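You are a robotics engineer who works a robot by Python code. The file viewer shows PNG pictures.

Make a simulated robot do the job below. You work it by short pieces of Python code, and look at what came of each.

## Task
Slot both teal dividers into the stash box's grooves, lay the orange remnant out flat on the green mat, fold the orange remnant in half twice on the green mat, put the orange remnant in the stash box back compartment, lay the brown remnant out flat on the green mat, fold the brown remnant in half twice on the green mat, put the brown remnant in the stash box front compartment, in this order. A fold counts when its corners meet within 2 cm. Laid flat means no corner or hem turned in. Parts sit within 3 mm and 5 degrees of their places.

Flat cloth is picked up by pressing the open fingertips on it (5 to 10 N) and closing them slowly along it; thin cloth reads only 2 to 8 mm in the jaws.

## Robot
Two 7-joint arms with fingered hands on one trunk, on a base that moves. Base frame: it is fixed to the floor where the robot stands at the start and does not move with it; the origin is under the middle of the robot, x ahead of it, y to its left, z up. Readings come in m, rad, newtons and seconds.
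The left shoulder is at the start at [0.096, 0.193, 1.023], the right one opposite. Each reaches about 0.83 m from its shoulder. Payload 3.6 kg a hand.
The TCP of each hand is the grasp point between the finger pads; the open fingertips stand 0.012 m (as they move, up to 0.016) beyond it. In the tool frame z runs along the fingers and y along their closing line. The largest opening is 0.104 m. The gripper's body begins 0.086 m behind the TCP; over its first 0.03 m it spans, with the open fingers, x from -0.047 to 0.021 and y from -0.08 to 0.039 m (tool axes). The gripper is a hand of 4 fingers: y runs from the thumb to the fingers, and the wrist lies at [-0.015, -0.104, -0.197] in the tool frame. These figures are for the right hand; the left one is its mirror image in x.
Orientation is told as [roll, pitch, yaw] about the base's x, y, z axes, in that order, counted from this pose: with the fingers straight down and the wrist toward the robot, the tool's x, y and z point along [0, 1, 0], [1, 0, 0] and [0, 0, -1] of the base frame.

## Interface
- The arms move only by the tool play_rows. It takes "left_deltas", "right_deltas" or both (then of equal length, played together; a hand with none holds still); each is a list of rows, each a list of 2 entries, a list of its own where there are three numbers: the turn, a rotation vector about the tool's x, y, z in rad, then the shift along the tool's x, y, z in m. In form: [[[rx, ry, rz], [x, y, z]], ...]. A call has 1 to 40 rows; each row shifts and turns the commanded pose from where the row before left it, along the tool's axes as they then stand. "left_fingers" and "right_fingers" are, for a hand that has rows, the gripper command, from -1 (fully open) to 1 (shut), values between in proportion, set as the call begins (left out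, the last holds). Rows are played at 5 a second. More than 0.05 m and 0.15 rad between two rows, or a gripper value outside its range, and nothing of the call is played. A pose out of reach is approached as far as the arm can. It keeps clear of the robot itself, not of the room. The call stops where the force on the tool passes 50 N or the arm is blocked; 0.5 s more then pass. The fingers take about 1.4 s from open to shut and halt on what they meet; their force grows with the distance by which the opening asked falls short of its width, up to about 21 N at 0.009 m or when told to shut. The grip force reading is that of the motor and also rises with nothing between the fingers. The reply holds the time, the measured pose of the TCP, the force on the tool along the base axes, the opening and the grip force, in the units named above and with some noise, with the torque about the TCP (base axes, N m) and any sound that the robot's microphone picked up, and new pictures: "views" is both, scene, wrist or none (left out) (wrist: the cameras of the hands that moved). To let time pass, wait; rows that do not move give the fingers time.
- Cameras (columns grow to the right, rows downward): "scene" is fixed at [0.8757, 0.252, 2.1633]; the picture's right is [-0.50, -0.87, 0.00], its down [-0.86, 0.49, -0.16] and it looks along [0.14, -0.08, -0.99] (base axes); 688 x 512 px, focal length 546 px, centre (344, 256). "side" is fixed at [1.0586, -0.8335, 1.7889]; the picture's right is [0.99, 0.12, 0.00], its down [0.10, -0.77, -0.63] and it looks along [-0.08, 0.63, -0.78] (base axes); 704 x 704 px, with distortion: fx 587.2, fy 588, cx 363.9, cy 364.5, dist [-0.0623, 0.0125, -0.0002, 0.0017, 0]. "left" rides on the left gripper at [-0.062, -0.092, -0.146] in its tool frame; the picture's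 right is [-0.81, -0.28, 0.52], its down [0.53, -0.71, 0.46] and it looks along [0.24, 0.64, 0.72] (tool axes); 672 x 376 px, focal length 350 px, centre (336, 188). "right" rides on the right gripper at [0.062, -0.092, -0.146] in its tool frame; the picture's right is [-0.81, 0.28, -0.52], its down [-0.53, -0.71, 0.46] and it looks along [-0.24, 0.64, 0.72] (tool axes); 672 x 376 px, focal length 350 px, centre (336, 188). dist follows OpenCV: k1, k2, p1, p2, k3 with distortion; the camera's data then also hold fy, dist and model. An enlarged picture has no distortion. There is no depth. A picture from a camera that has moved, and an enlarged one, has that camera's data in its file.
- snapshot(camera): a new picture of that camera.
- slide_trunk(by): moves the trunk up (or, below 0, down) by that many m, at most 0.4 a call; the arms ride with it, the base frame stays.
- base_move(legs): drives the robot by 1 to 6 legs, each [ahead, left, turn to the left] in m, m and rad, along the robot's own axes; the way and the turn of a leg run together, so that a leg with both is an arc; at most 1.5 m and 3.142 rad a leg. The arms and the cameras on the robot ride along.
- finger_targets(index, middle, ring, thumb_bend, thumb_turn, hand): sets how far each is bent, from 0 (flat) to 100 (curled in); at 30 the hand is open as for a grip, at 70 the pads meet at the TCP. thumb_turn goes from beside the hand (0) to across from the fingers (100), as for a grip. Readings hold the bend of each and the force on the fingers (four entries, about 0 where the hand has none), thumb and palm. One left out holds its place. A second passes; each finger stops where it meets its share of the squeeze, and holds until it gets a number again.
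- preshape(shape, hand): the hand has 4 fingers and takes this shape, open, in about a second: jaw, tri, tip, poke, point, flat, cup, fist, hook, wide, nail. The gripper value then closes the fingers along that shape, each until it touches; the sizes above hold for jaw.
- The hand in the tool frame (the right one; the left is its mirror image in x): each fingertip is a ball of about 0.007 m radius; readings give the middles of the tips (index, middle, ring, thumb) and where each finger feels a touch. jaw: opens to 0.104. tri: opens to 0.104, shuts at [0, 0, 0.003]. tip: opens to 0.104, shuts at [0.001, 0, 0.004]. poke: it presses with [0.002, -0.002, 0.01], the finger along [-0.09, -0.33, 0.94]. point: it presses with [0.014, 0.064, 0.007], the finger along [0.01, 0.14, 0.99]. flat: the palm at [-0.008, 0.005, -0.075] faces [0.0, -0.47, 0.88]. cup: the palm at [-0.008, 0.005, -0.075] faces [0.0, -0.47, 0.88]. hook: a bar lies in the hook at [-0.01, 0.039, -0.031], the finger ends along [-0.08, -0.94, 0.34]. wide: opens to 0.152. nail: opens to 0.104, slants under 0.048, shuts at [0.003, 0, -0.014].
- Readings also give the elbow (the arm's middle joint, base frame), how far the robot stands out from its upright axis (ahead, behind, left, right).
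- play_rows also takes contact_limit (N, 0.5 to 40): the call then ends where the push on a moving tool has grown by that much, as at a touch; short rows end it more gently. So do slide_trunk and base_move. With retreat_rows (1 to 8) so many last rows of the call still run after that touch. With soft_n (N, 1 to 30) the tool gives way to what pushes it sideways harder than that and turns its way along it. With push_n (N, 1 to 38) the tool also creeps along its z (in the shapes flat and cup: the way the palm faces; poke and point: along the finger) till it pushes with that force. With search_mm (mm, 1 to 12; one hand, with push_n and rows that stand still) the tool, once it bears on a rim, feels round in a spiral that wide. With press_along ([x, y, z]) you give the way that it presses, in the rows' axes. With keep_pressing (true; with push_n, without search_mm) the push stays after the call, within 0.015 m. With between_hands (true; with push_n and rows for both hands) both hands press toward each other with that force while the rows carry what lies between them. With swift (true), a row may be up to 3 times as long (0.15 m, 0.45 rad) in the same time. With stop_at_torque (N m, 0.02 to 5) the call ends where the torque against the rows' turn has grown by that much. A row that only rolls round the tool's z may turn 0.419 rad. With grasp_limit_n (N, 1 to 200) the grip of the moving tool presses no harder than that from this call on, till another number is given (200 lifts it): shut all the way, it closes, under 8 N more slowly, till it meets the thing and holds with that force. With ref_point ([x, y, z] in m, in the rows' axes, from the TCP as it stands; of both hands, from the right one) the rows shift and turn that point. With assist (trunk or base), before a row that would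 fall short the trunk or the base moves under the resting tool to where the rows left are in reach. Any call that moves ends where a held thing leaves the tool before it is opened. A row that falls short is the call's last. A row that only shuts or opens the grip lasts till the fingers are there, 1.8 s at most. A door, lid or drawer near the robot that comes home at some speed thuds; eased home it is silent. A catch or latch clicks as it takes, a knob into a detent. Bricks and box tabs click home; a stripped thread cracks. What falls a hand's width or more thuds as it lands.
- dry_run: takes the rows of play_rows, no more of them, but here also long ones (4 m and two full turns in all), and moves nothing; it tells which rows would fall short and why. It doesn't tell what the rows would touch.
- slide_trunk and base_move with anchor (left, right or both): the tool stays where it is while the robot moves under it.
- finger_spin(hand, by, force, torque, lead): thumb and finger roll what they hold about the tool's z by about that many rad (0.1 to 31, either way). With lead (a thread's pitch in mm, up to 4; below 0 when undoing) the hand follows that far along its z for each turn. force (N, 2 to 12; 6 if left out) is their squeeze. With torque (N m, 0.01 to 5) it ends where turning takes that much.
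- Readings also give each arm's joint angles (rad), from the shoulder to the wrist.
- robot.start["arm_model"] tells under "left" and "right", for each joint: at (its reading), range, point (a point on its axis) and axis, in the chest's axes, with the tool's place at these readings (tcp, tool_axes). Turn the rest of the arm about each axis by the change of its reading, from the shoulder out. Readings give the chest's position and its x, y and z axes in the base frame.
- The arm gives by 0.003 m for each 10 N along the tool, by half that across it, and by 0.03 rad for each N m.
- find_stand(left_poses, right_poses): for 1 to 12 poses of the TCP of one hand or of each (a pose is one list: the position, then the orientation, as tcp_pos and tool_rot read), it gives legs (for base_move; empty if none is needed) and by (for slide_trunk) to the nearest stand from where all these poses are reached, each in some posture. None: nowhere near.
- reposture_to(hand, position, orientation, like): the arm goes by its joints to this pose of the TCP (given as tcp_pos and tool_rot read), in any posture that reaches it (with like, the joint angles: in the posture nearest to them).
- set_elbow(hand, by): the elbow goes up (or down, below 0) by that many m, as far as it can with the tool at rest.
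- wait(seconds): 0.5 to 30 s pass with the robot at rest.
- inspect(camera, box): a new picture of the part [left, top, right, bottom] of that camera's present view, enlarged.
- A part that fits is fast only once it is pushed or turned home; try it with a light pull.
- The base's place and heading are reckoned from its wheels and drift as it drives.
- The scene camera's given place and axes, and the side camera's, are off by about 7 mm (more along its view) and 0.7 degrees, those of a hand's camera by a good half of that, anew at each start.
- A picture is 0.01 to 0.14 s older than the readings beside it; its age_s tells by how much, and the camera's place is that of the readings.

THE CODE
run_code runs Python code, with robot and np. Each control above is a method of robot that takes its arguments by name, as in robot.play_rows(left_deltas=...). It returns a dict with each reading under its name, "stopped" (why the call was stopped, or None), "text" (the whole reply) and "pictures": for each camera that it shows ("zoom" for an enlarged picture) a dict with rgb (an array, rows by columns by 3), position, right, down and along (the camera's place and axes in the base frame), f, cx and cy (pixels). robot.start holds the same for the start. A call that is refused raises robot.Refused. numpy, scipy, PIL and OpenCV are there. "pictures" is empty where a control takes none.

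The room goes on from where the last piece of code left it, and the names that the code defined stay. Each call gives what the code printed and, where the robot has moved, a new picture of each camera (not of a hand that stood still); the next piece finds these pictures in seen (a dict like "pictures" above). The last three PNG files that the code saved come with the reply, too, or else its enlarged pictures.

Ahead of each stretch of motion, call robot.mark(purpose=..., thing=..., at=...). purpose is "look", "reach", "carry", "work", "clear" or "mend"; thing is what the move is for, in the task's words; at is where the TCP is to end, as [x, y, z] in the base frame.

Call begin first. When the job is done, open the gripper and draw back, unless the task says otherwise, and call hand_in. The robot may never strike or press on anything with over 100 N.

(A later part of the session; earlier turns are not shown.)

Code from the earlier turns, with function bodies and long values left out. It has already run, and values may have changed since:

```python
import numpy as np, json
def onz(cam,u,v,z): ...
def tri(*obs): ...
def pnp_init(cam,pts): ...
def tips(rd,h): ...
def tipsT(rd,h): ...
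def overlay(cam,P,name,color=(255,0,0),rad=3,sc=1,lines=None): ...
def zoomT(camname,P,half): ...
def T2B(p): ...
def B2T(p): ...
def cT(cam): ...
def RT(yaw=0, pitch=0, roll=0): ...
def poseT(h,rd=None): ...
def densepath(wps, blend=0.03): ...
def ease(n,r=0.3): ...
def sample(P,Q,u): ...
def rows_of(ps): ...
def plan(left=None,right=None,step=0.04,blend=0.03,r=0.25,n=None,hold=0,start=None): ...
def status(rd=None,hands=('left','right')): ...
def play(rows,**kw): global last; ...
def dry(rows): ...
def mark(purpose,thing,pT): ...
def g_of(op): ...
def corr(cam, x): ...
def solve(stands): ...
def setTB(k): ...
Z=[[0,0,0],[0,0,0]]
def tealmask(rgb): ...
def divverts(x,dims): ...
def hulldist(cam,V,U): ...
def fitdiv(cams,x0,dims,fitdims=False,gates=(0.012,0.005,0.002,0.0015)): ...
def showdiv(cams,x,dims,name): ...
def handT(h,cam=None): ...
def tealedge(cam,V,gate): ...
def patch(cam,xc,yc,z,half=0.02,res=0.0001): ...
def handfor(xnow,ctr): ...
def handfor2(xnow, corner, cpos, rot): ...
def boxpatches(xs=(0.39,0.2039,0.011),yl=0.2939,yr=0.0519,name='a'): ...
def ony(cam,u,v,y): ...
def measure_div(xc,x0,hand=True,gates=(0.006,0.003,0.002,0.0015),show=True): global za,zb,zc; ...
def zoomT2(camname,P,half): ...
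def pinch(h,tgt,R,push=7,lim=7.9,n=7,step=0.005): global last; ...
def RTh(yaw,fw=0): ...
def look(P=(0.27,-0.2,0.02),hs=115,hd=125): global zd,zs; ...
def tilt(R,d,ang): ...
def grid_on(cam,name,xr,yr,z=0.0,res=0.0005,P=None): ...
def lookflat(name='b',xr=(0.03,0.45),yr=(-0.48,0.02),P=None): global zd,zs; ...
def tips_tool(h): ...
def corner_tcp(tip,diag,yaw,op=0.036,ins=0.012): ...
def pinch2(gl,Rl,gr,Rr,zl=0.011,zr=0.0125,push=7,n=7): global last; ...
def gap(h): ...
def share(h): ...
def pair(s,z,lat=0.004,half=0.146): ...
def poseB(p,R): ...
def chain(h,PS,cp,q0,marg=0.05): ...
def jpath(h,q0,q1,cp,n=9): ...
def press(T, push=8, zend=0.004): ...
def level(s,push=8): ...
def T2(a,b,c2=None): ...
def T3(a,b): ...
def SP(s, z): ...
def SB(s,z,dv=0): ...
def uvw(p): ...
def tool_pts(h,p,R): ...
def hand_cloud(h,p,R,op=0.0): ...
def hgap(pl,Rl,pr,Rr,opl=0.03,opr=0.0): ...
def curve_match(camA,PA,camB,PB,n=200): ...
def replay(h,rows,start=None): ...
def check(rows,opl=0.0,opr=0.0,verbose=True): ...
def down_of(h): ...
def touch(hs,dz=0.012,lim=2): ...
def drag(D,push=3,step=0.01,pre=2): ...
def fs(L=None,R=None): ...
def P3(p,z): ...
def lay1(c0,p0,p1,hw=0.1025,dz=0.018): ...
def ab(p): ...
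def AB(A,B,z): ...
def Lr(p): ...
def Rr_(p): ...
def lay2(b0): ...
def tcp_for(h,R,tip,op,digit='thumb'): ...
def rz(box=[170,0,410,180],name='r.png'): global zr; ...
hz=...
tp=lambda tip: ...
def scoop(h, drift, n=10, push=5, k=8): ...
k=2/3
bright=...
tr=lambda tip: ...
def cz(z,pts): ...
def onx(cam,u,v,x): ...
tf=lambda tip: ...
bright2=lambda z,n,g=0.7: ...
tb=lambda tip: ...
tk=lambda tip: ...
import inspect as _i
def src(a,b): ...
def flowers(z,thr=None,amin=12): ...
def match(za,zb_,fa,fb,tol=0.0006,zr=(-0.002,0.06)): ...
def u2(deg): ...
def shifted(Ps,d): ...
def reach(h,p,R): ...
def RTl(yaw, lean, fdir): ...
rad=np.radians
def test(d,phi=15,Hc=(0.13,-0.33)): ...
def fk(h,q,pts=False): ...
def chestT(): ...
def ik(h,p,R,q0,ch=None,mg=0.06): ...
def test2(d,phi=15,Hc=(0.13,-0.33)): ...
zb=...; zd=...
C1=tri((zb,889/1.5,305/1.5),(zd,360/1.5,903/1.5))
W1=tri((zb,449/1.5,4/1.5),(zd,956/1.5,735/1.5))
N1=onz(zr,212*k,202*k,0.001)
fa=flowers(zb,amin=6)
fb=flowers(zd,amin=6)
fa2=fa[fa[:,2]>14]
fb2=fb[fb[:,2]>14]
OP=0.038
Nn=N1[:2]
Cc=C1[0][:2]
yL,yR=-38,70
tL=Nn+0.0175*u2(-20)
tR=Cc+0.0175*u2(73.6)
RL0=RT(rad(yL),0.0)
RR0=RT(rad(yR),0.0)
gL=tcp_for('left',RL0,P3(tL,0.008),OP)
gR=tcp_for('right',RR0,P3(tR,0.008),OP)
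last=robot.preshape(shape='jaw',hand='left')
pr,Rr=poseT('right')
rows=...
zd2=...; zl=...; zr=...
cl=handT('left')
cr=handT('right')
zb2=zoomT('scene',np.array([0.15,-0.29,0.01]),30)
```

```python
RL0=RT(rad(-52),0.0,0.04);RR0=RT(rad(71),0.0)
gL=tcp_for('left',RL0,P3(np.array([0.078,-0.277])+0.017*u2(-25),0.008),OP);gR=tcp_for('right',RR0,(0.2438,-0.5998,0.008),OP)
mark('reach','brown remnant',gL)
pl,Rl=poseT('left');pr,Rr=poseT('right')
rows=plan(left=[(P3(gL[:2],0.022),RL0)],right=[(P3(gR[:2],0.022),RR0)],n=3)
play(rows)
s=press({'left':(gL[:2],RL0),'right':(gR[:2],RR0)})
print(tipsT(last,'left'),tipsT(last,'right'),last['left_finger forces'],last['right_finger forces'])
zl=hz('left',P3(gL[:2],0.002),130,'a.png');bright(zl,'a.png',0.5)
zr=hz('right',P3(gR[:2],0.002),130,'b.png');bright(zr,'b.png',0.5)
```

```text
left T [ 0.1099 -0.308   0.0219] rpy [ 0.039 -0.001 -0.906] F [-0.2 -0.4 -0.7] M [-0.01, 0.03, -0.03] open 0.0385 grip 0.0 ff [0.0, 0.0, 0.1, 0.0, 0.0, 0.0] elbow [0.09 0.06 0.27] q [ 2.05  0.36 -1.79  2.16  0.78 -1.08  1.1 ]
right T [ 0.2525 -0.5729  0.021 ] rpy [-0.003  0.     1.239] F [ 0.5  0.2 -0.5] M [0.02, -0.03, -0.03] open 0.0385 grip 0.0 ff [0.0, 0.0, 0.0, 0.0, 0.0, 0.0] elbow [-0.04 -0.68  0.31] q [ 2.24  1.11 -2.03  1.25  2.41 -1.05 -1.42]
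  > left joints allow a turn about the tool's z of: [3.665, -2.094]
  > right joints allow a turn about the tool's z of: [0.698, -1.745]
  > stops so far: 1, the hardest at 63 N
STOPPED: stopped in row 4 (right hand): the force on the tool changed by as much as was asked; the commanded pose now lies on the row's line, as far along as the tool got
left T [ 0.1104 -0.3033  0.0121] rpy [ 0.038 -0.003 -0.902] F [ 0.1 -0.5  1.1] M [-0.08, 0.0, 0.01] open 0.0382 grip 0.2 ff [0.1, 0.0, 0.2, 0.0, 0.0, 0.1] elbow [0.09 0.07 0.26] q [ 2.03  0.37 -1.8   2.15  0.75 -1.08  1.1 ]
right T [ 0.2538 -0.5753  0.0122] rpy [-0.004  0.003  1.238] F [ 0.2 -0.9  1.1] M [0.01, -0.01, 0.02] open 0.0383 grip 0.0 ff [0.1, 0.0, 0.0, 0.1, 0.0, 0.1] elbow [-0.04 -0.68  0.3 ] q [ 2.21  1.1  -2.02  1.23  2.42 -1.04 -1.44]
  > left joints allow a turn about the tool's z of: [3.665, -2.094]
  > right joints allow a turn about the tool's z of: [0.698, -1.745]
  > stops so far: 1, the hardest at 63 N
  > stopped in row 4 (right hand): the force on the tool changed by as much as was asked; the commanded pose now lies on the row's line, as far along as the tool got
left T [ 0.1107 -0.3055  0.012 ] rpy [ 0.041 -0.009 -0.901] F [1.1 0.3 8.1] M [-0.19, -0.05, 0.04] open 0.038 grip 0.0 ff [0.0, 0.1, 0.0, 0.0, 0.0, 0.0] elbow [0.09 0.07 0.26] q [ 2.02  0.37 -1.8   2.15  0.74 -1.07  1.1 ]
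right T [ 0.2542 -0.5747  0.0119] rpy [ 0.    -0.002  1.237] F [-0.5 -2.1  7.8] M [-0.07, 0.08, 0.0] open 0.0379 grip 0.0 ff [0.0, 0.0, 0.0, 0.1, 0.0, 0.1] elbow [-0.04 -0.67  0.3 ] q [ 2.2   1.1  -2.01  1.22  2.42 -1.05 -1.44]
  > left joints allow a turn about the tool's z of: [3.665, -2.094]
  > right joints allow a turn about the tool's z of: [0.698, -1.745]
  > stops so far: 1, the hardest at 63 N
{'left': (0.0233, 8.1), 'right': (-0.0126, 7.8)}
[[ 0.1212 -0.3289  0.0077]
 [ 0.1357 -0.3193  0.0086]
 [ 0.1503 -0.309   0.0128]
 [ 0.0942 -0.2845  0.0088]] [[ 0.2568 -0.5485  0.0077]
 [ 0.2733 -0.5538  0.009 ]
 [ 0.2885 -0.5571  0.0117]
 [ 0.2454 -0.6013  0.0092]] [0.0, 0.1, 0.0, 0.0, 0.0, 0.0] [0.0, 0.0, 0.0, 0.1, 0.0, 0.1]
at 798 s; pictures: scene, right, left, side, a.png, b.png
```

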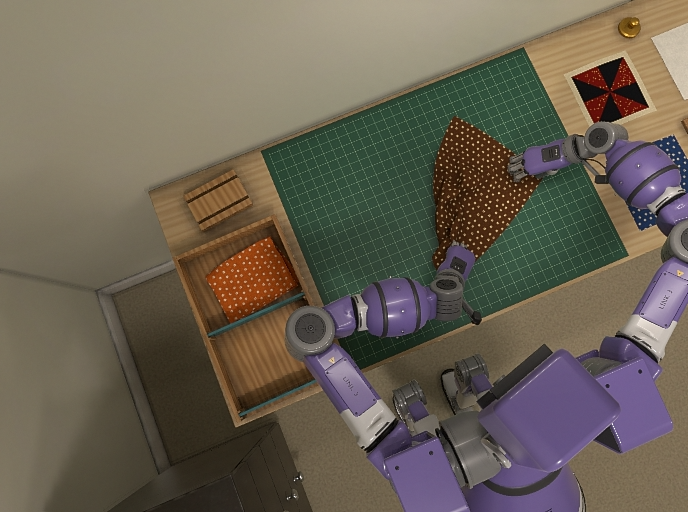

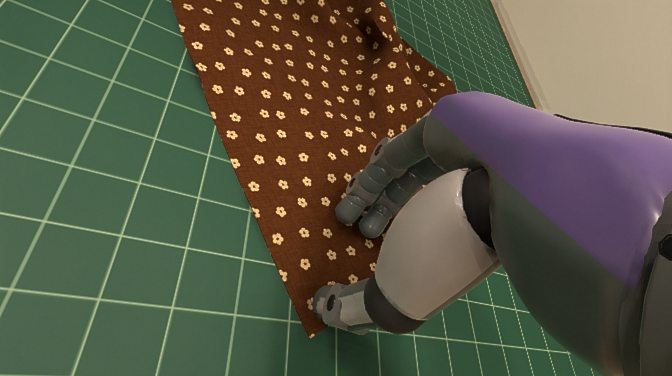

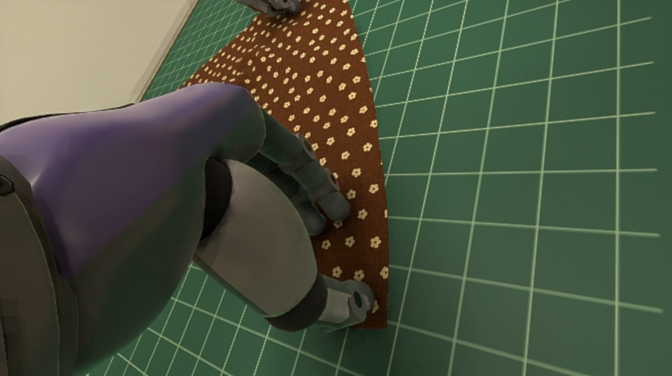

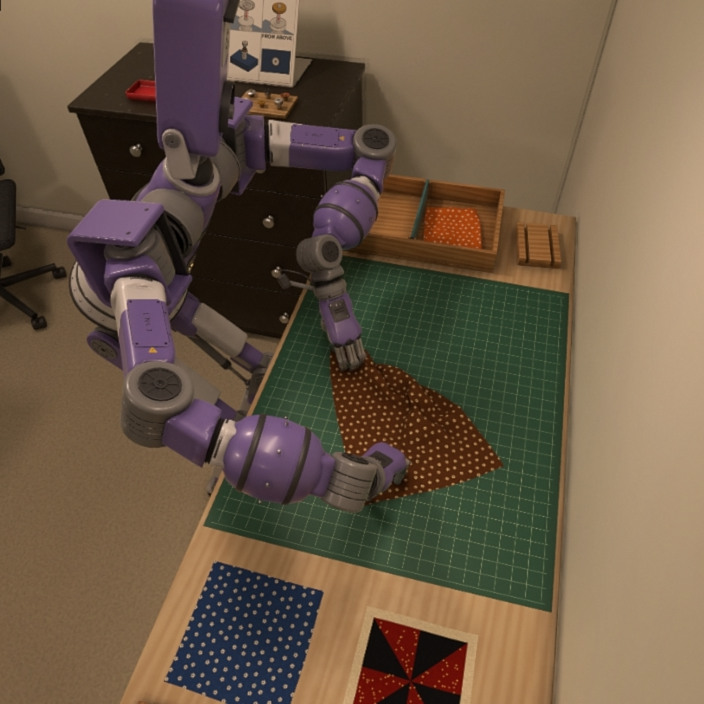

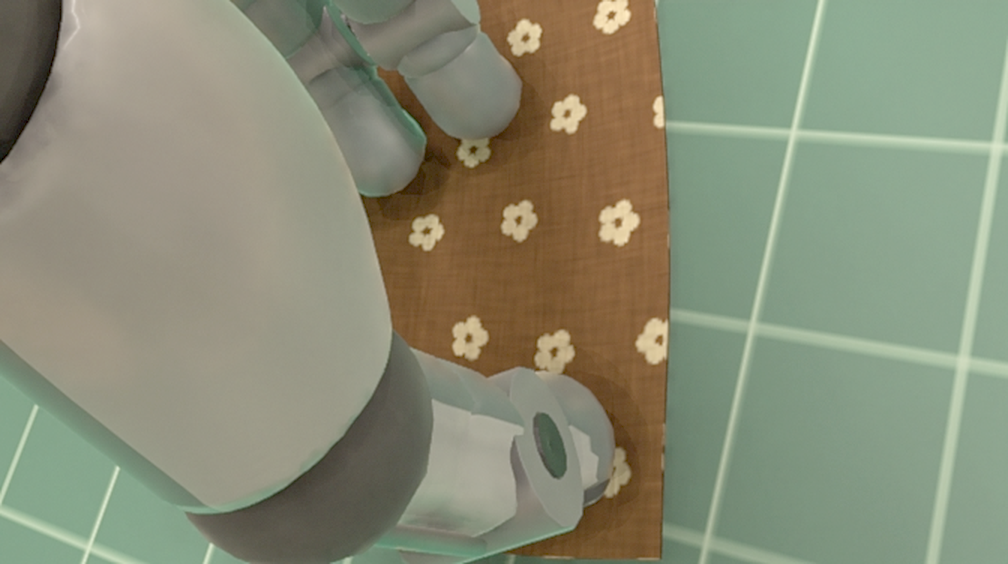

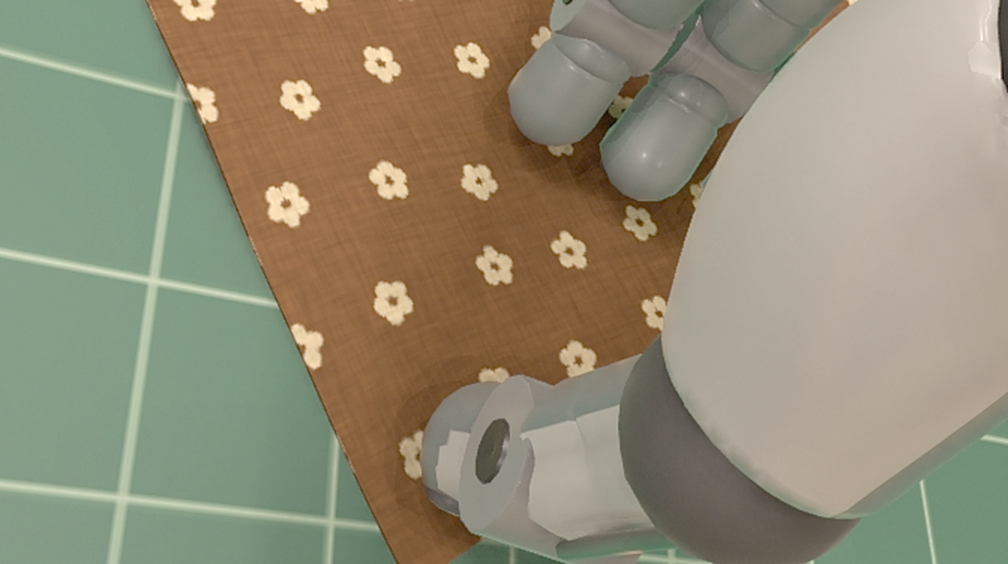

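```python
s=level(s)
if abs(s['left'][0])>0.014: s=level({'left':s['left']})
mark('work','brown remnant',poseT('left')[0])
play({h+'_deltas':[Z]*7 for h in('left','right')},push_n=7,left_fingers=1,right_fingers=1,grasp_limit_n=7.9)
print(gap('left'),gap('right'))
zl=hz('left',P3(gL[:2],0.002),110,'a.png');bright(zl,'a.png',0.5)
zr=hz('right',P3(gR[:2],0.002),110,'b.png');bright(zr,'b.png',0.5)
zd2=zoomT('side',np.array([0.12,-0.31,0.01]),36);bright2(zd2,'c.png',0.55)
```

```text
left T [ 0.1093 -0.3057  0.0118] rpy [ 0.04  -0.01  -0.911] F [-0.2 -0.3  8.2] M [0.11, 0.05, -0.01] open 0.0361 grip 0.1 ff [0.1, 0.0, 0.1, 0.1, 1.6, 0.0] elbow [0.09 0.06 0.26] q [ 2.02  0.37 -1.8   2.15  0.74 -1.07  1.09]
right T [ 0.2542 -0.575   0.0119] rpy [-0.002  0.004  1.243] F [-0.4 -1.1  7.2] M [0.07, 0.03, 0.0] open 0.0378 grip 0.0 ff [0.0, 0.1, 0.0, 0.1, 0.0, 0.0] elbow [-0.04 -0.68  0.3 ] q [ 2.2   1.1  -2.01  1.22  2.42 -1.05 -1.44]
  > left_touch: [-, -, -, [-0.0034, -0.0297, 0.0124]]
  > left joints allow a turn about the tool's z of: [0.698, -2.094]
  > right joints allow a turn about the tool's z of: [0.698, -1.745]
  > stops so far: 1, the hardest at 63 N
{'left': (-0.0146, 8.2), 'right': (0.0069, 7.2)}
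left T [ 0.1094 -0.3052  0.0116] rpy [ 0.042 -0.014 -0.911] F [ 0.9 -0.1  8.4] M [0.15, 0.13, -0.03] open 0.0383 grip 0.2 ff [0.0, 0.1, 0.1, 0.0, 2.4, 0.0] elbow [0.09 0.07 0.26] q [ 2.02  0.37 -1.8   2.15  0.74 -1.07  1.09]
  > left_touch: [-, -, -, [-0.0033, -0.0304, 0.0118]]
  > left joints allow a turn about the tool's z of: [3.665, -2.094]
  > stops so far: 1, the hardest at 63 N
{'left': (-0.0233, 8.4)}
left T [ 0.1099 -0.3055  0.013 ] rpy [ 0.041 -0.015 -0.91 ] F [ 1.1 -2.1  6.7] M [-0.16, -0.02, 0.02] open 0.0 grip 3.6 ff [0.0, 0.0, 0.0, 0.1, 0.0, 0.0] elbow [0.09 0.07 0.26] q [ 2.02  0.37 -1.8   2.15  0.74 -1.07  1.1 ]
right T [ 0.2535 -0.5738  0.0114] rpy [-0.002  0.003  1.245] F [-1.3  0.6  5. ] M [-0.01, -0.01, 0.01] open 0.0 grip 1.0 ff [0.0, 0.1, 0.0, 0.0, 0.0, 0.0] elbow [-0.04 -0.67  0.3 ] q [ 2.2   1.1  -2.01  1.23  2.42 -1.05 -1.44]
  > left joints allow a turn about the tool's z of: [3.665, -2.094]
  > right joints allow a turn about the tool's z of: [0.698, -1.745]
  > stops so far: 1, the hardest at 63 N
0.0137 0.015
at 802 s; pictures: scene, right, left, side, a.png, b.png, c.png
```

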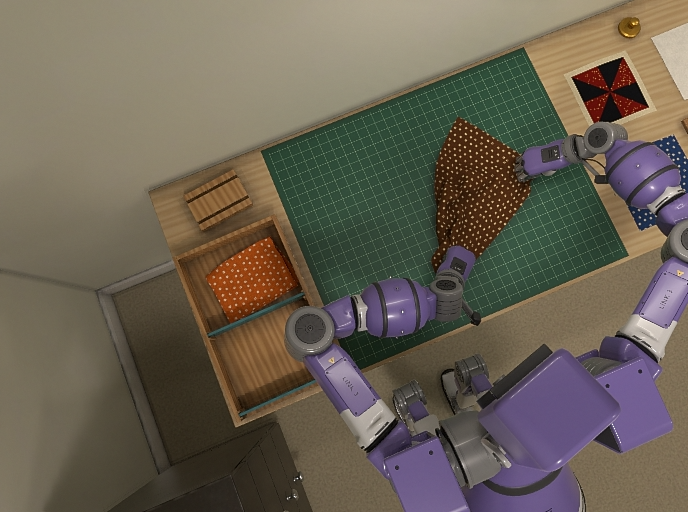

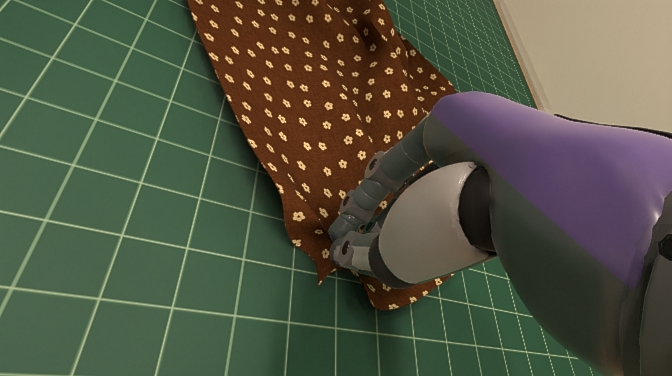

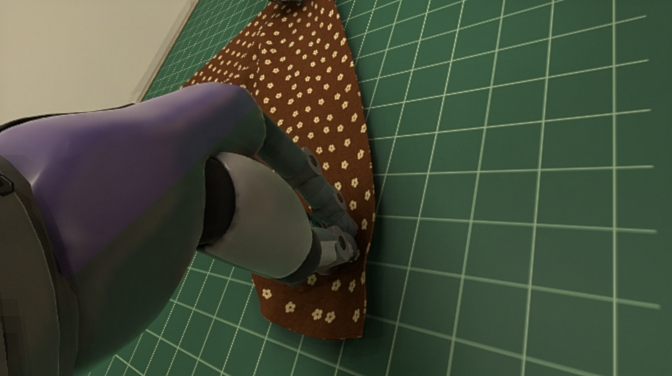

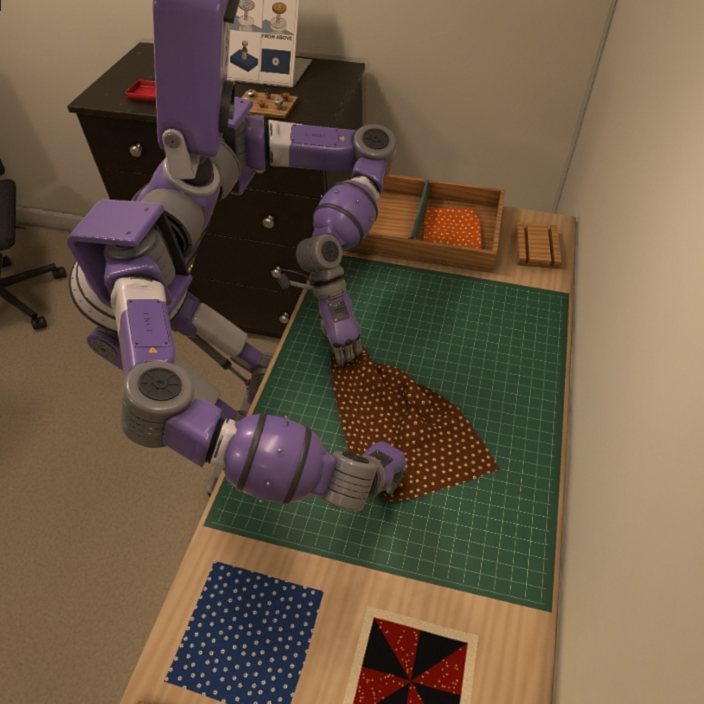

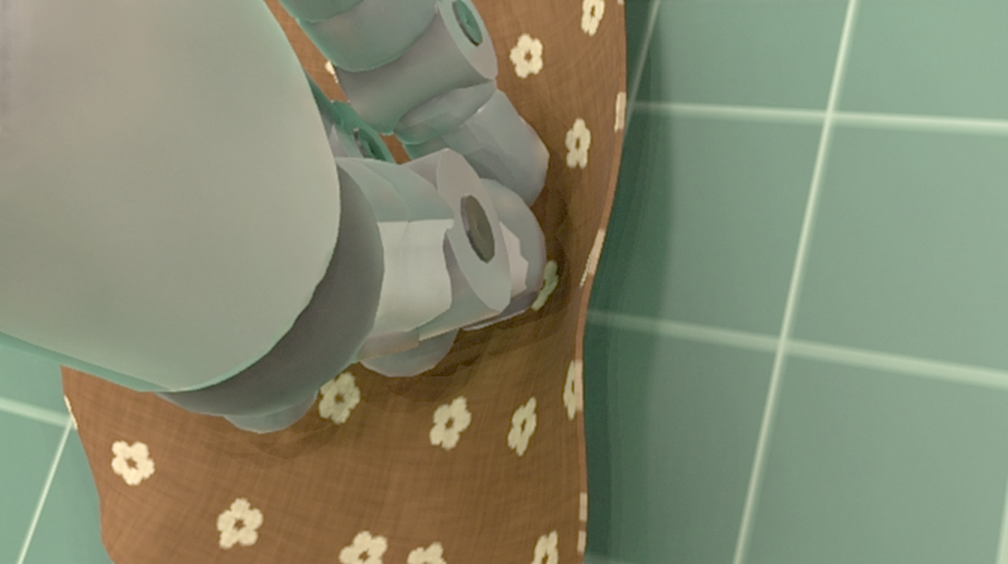

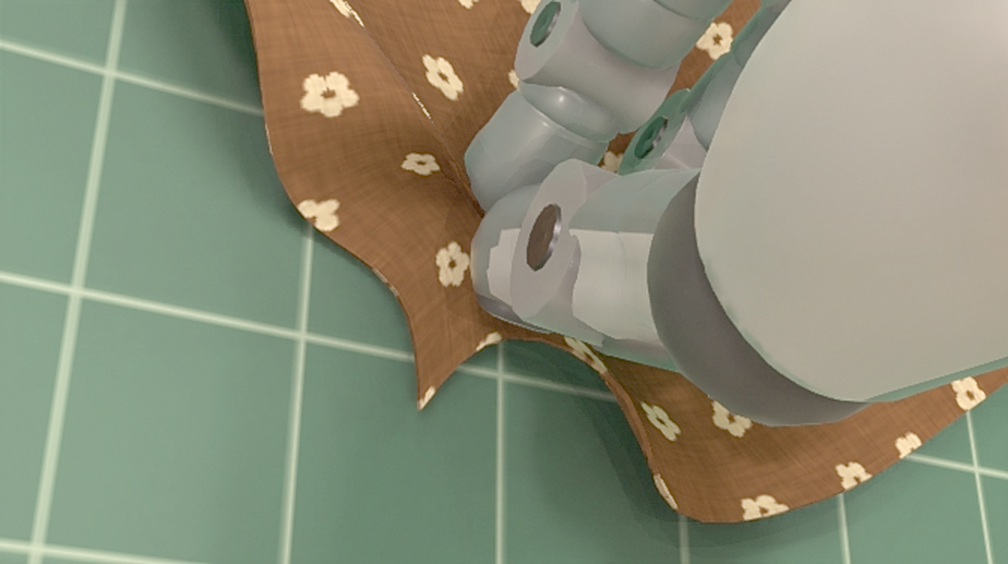

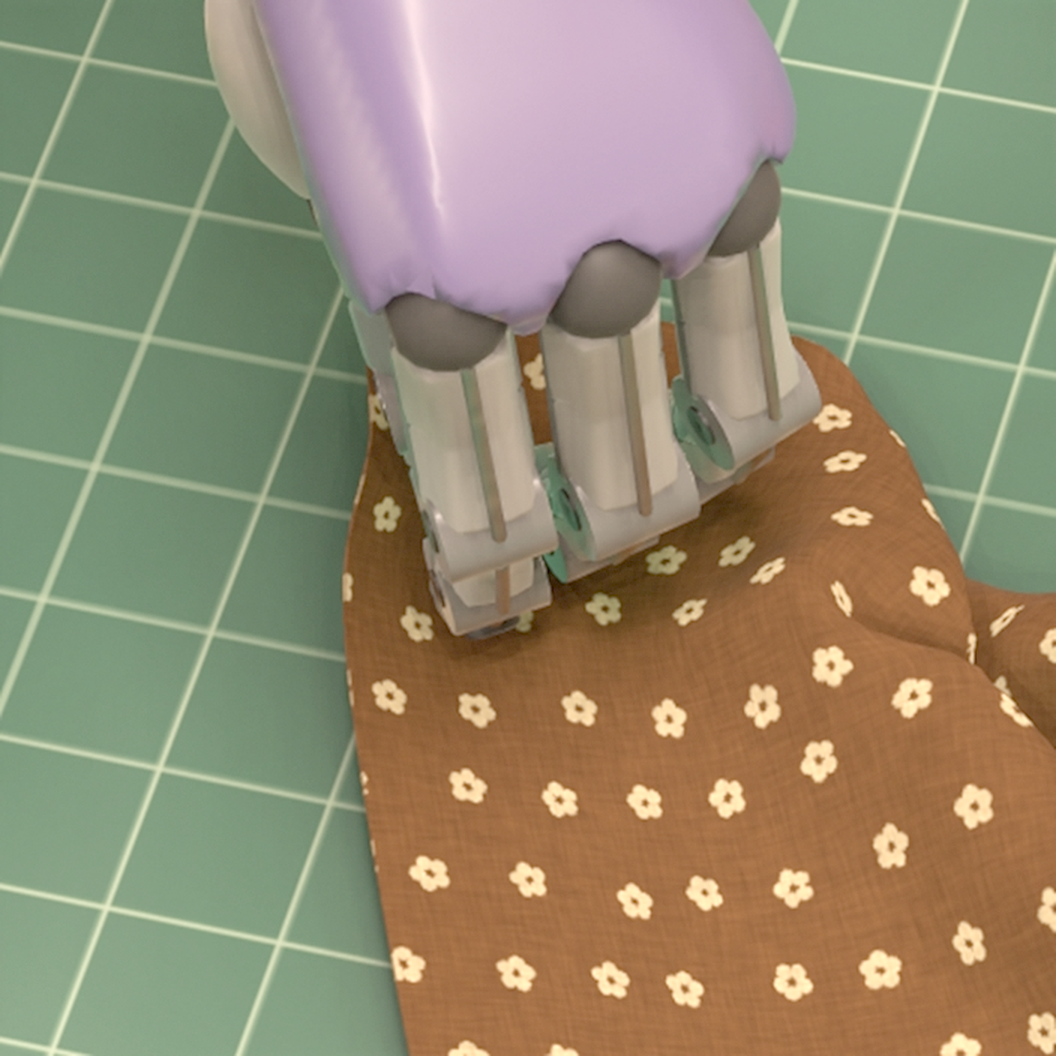

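```python
mark('mend','brown remnant',poseT('left')[0]+[-0.008,0.008,0.02])
play({'right_deltas':[Z]*3},push_n=5,right_fingers=1,grasp_limit_n=12);print(gap('right'))
pl,Rl=poseT('left')
play(plan(left=[(pl+[0,0,0.012],Rl)],n=2,r=0))
play(plan(left=[(pl+[-0.012,0.014,0.024],RT(rad(-45),0.0,0.02))],n=4),left_fingers=g_of(OP))
zl=hz('left',P3(gL[:2],0.002)+[-0.01,0.01,0],130,'a.png');bright(zl,'a.png',0.5)
zd2=zoomT('side',np.array([0.115,-0.29,0.01]),36);bright2(zd2,'b.png',0.55)
zb2=zoomT('scene',np.array([0.13,-0.28,0.01]),30);bright2(zb2,'c.png',0.55)
print(tipsT(last,'left'))
```

```text
right T [ 0.2533 -0.5728  0.0118] rpy [0.    0.003 1.245] F [-1.4  0.9  5.3] M [-0.01, -0.03, 0.03] open 0.0 grip 11.7 ff [0.1, 0.0, 0.0, 0.0, 0.1, 0.0] elbow [-0.04 -0.67  0.3 ] q [ 2.19  1.1  -2.01  1.22  2.42 -1.05 -1.44]
  > right joints allow a turn about the tool's z of: [0.698, -1.745]
  > stops so far: 1, the hardest at 63 N
0.0014
left T [ 0.1104 -0.3037  0.0222] rpy [ 0.041 -0.009 -0.908] F [ 0.1 -0.7 -0.1] M [0.02, 0.0, 0.05] open 0.0 grip 7.6 ff [0.0, 0.0, 0.0, 0.1, 0.0, 0.0] elbow [0.09 0.07 0.27] q [ 2.04  0.37 -1.78  2.17  0.77 -1.08  1.09]
  > left joints allow a turn about the tool's z of: [3.665, -2.094]
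  > stops so far: 1, the hardest at 63 N
left T [ 0.0976 -0.2902  0.0362] rpy [ 0.018  0.004 -0.783] F [ 0.1 -0.7  0.9] M [-0.01, 0.03, 0.0] open 0.0376 grip 0.0 ff [0.0, 0.0, 0.0, 0.0, 0.0, 0.1] elbow [0.09 0.07 0.27] q [ 2.04  0.39 -1.74  2.25  0.78 -1.21  1.23]
  > left joints allow a turn about the tool's z of: [3.84, -1.92]
  > stops so far: 1, the hardest at 63 N
[[ 0.1119 -0.313   0.0318]
 [ 0.1244 -0.3007  0.0323]
 [ 0.1369 -0.2893  0.0357]
 [ 0.0781 -0.2709  0.0329]]
at 806 s; pictures: scene, left, side, a.png, b.png, c.png
```

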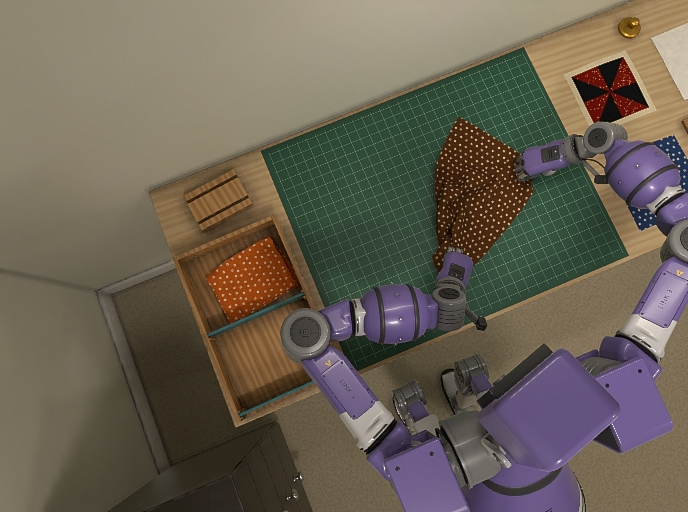

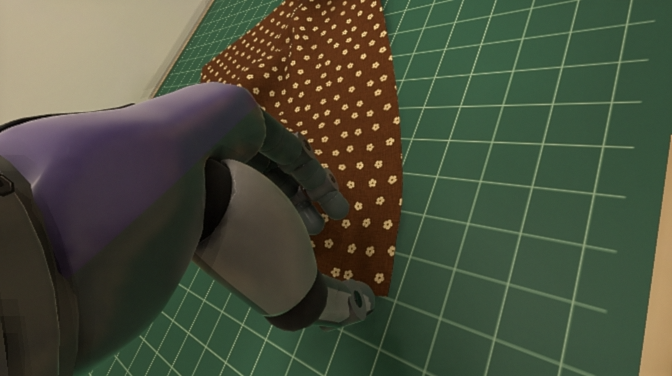

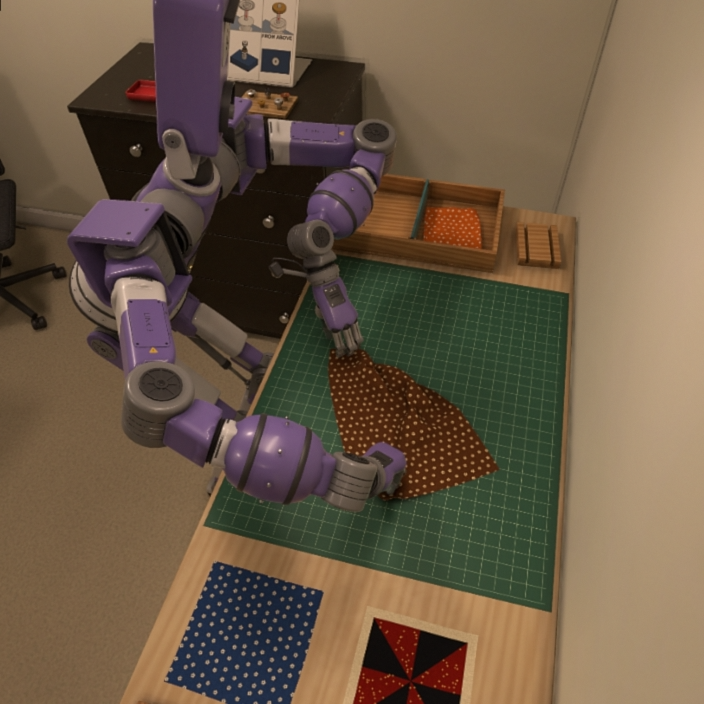

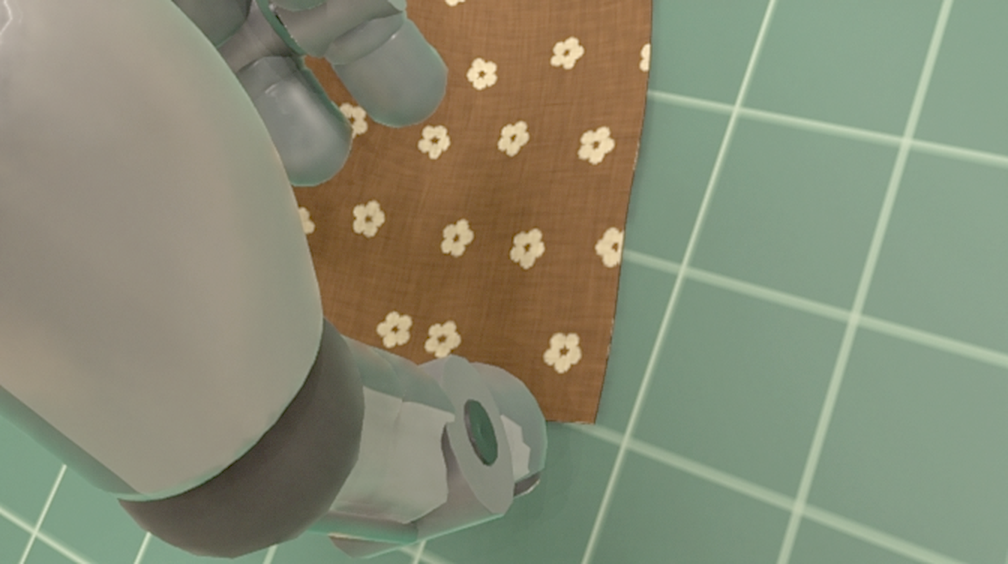

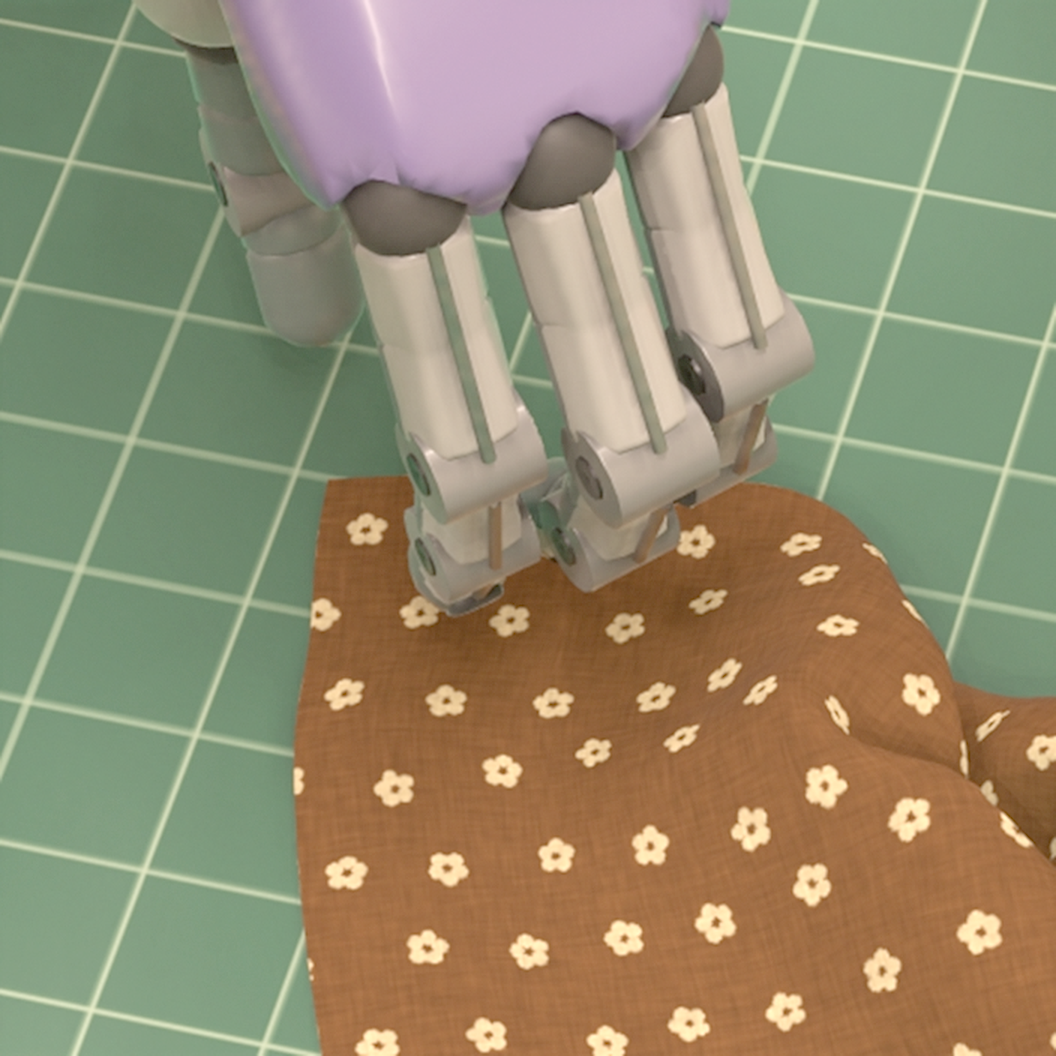

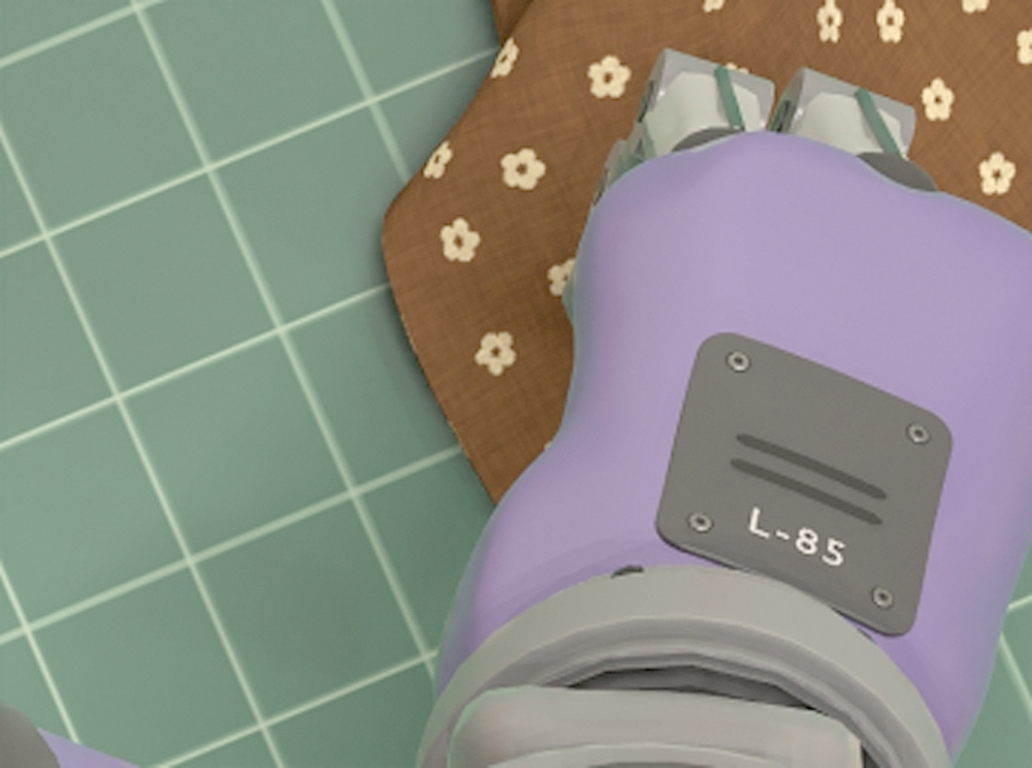

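```python
zr=hz('right',P3(gR[:2],0.002),110,'a.png');bright(zr,'a.png',0.5)
zd3=zoomT('side',P3(gR[:2],0.01),36);bright2(zd3,'b.png',0.55)
zb3=zoomT('scene',P3(gR[:2],0.01),30);bright2(zb3,'c.png',0.55)
print(np.array(last['right_fingertips']).round(4),last['right_bend'])
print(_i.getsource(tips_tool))
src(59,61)
```

```text
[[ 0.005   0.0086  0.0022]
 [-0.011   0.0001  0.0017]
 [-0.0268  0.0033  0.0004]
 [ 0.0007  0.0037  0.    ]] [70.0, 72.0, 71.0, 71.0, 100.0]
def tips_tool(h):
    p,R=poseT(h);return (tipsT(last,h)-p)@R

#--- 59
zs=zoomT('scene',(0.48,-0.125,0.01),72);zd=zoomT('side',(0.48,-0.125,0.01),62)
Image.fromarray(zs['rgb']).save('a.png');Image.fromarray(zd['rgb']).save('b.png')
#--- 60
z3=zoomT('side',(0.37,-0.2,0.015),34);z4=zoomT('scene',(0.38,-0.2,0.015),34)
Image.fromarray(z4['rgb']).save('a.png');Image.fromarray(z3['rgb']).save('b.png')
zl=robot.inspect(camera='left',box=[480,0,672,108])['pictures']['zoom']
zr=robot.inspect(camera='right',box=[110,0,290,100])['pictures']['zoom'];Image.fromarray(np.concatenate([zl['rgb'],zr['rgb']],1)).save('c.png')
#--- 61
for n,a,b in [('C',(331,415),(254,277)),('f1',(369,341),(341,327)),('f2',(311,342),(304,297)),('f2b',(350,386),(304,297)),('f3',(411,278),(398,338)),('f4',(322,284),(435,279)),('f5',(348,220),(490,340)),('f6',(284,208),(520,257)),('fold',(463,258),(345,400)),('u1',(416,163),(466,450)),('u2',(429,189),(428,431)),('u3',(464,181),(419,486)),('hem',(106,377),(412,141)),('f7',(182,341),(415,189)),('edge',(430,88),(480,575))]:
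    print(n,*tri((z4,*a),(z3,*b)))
at 806 s; pictures: a.png, b.png, c.png
```

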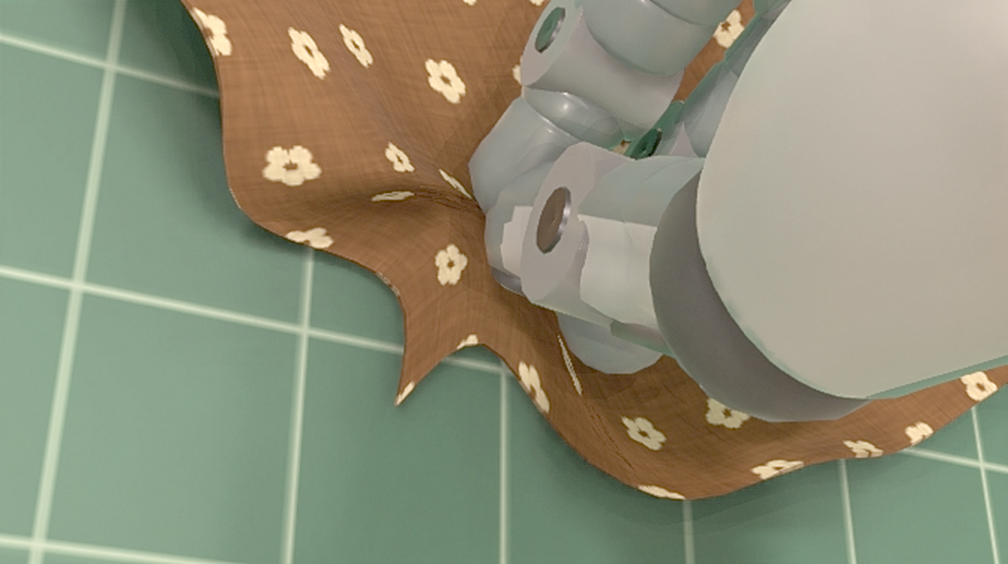

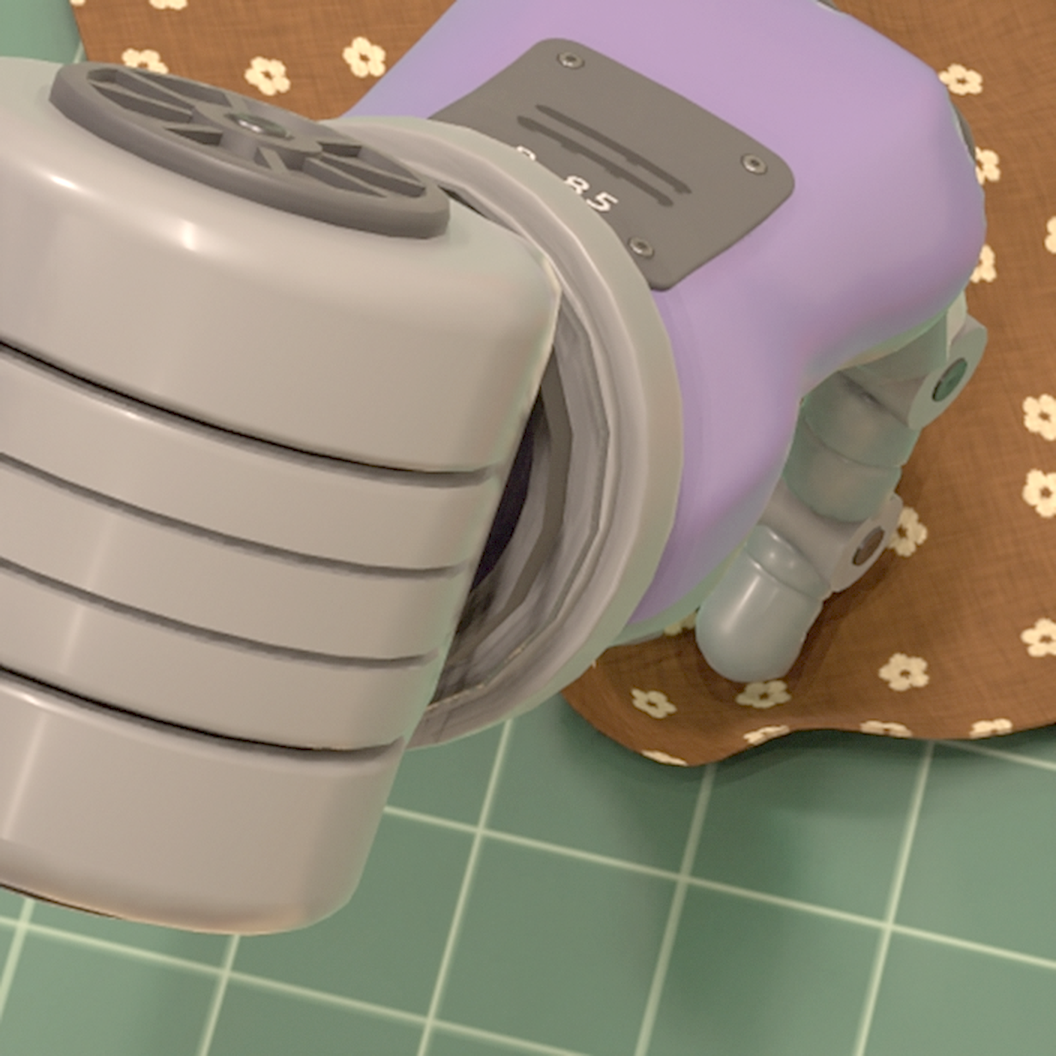

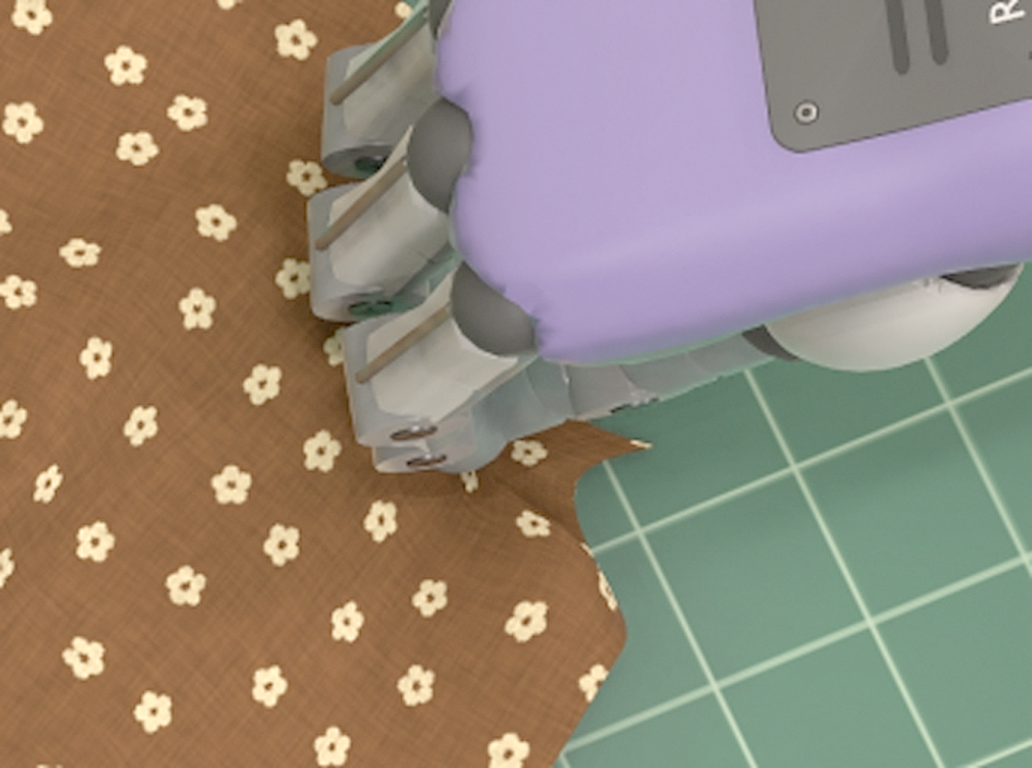

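```python
pr,Rr=poseT('right')
mark('mend','brown remnant',pr+[0,0,0.02])
play(plan(right=[(pr+[0,0,0.02],Rr)],step=0.008));print(gap('right'))
zr=hz('right',P3(gR[:2],0.002),130,'a.png');bright(zr,'a.png',0.5)
zb3=zoomT('scene',P3(gR[:2],0.01),40);bright2(zb3,'c.png',0.55)
```

```text
right T [ 0.2535 -0.5749  0.0277] rpy [0.    0.006 1.243] F [-0.2  0.6  0.2] M [0.01, 0.01, -0.02] open 0.0 grip 12.2 ff [0.0, 0.0, 0.1, 0.1, 0.1, 0.0] elbow [-0.05 -0.68  0.3 ] q [ 2.23  1.11 -2.    1.24  2.39 -1.08 -1.41]
  > right joints allow a turn about the tool's z of: [0.698, -1.745]
  > stops so far: 1, the hardest at 63 N
0.0008
at 807 s; pictures: scene, right, side, a.png, c.png
```

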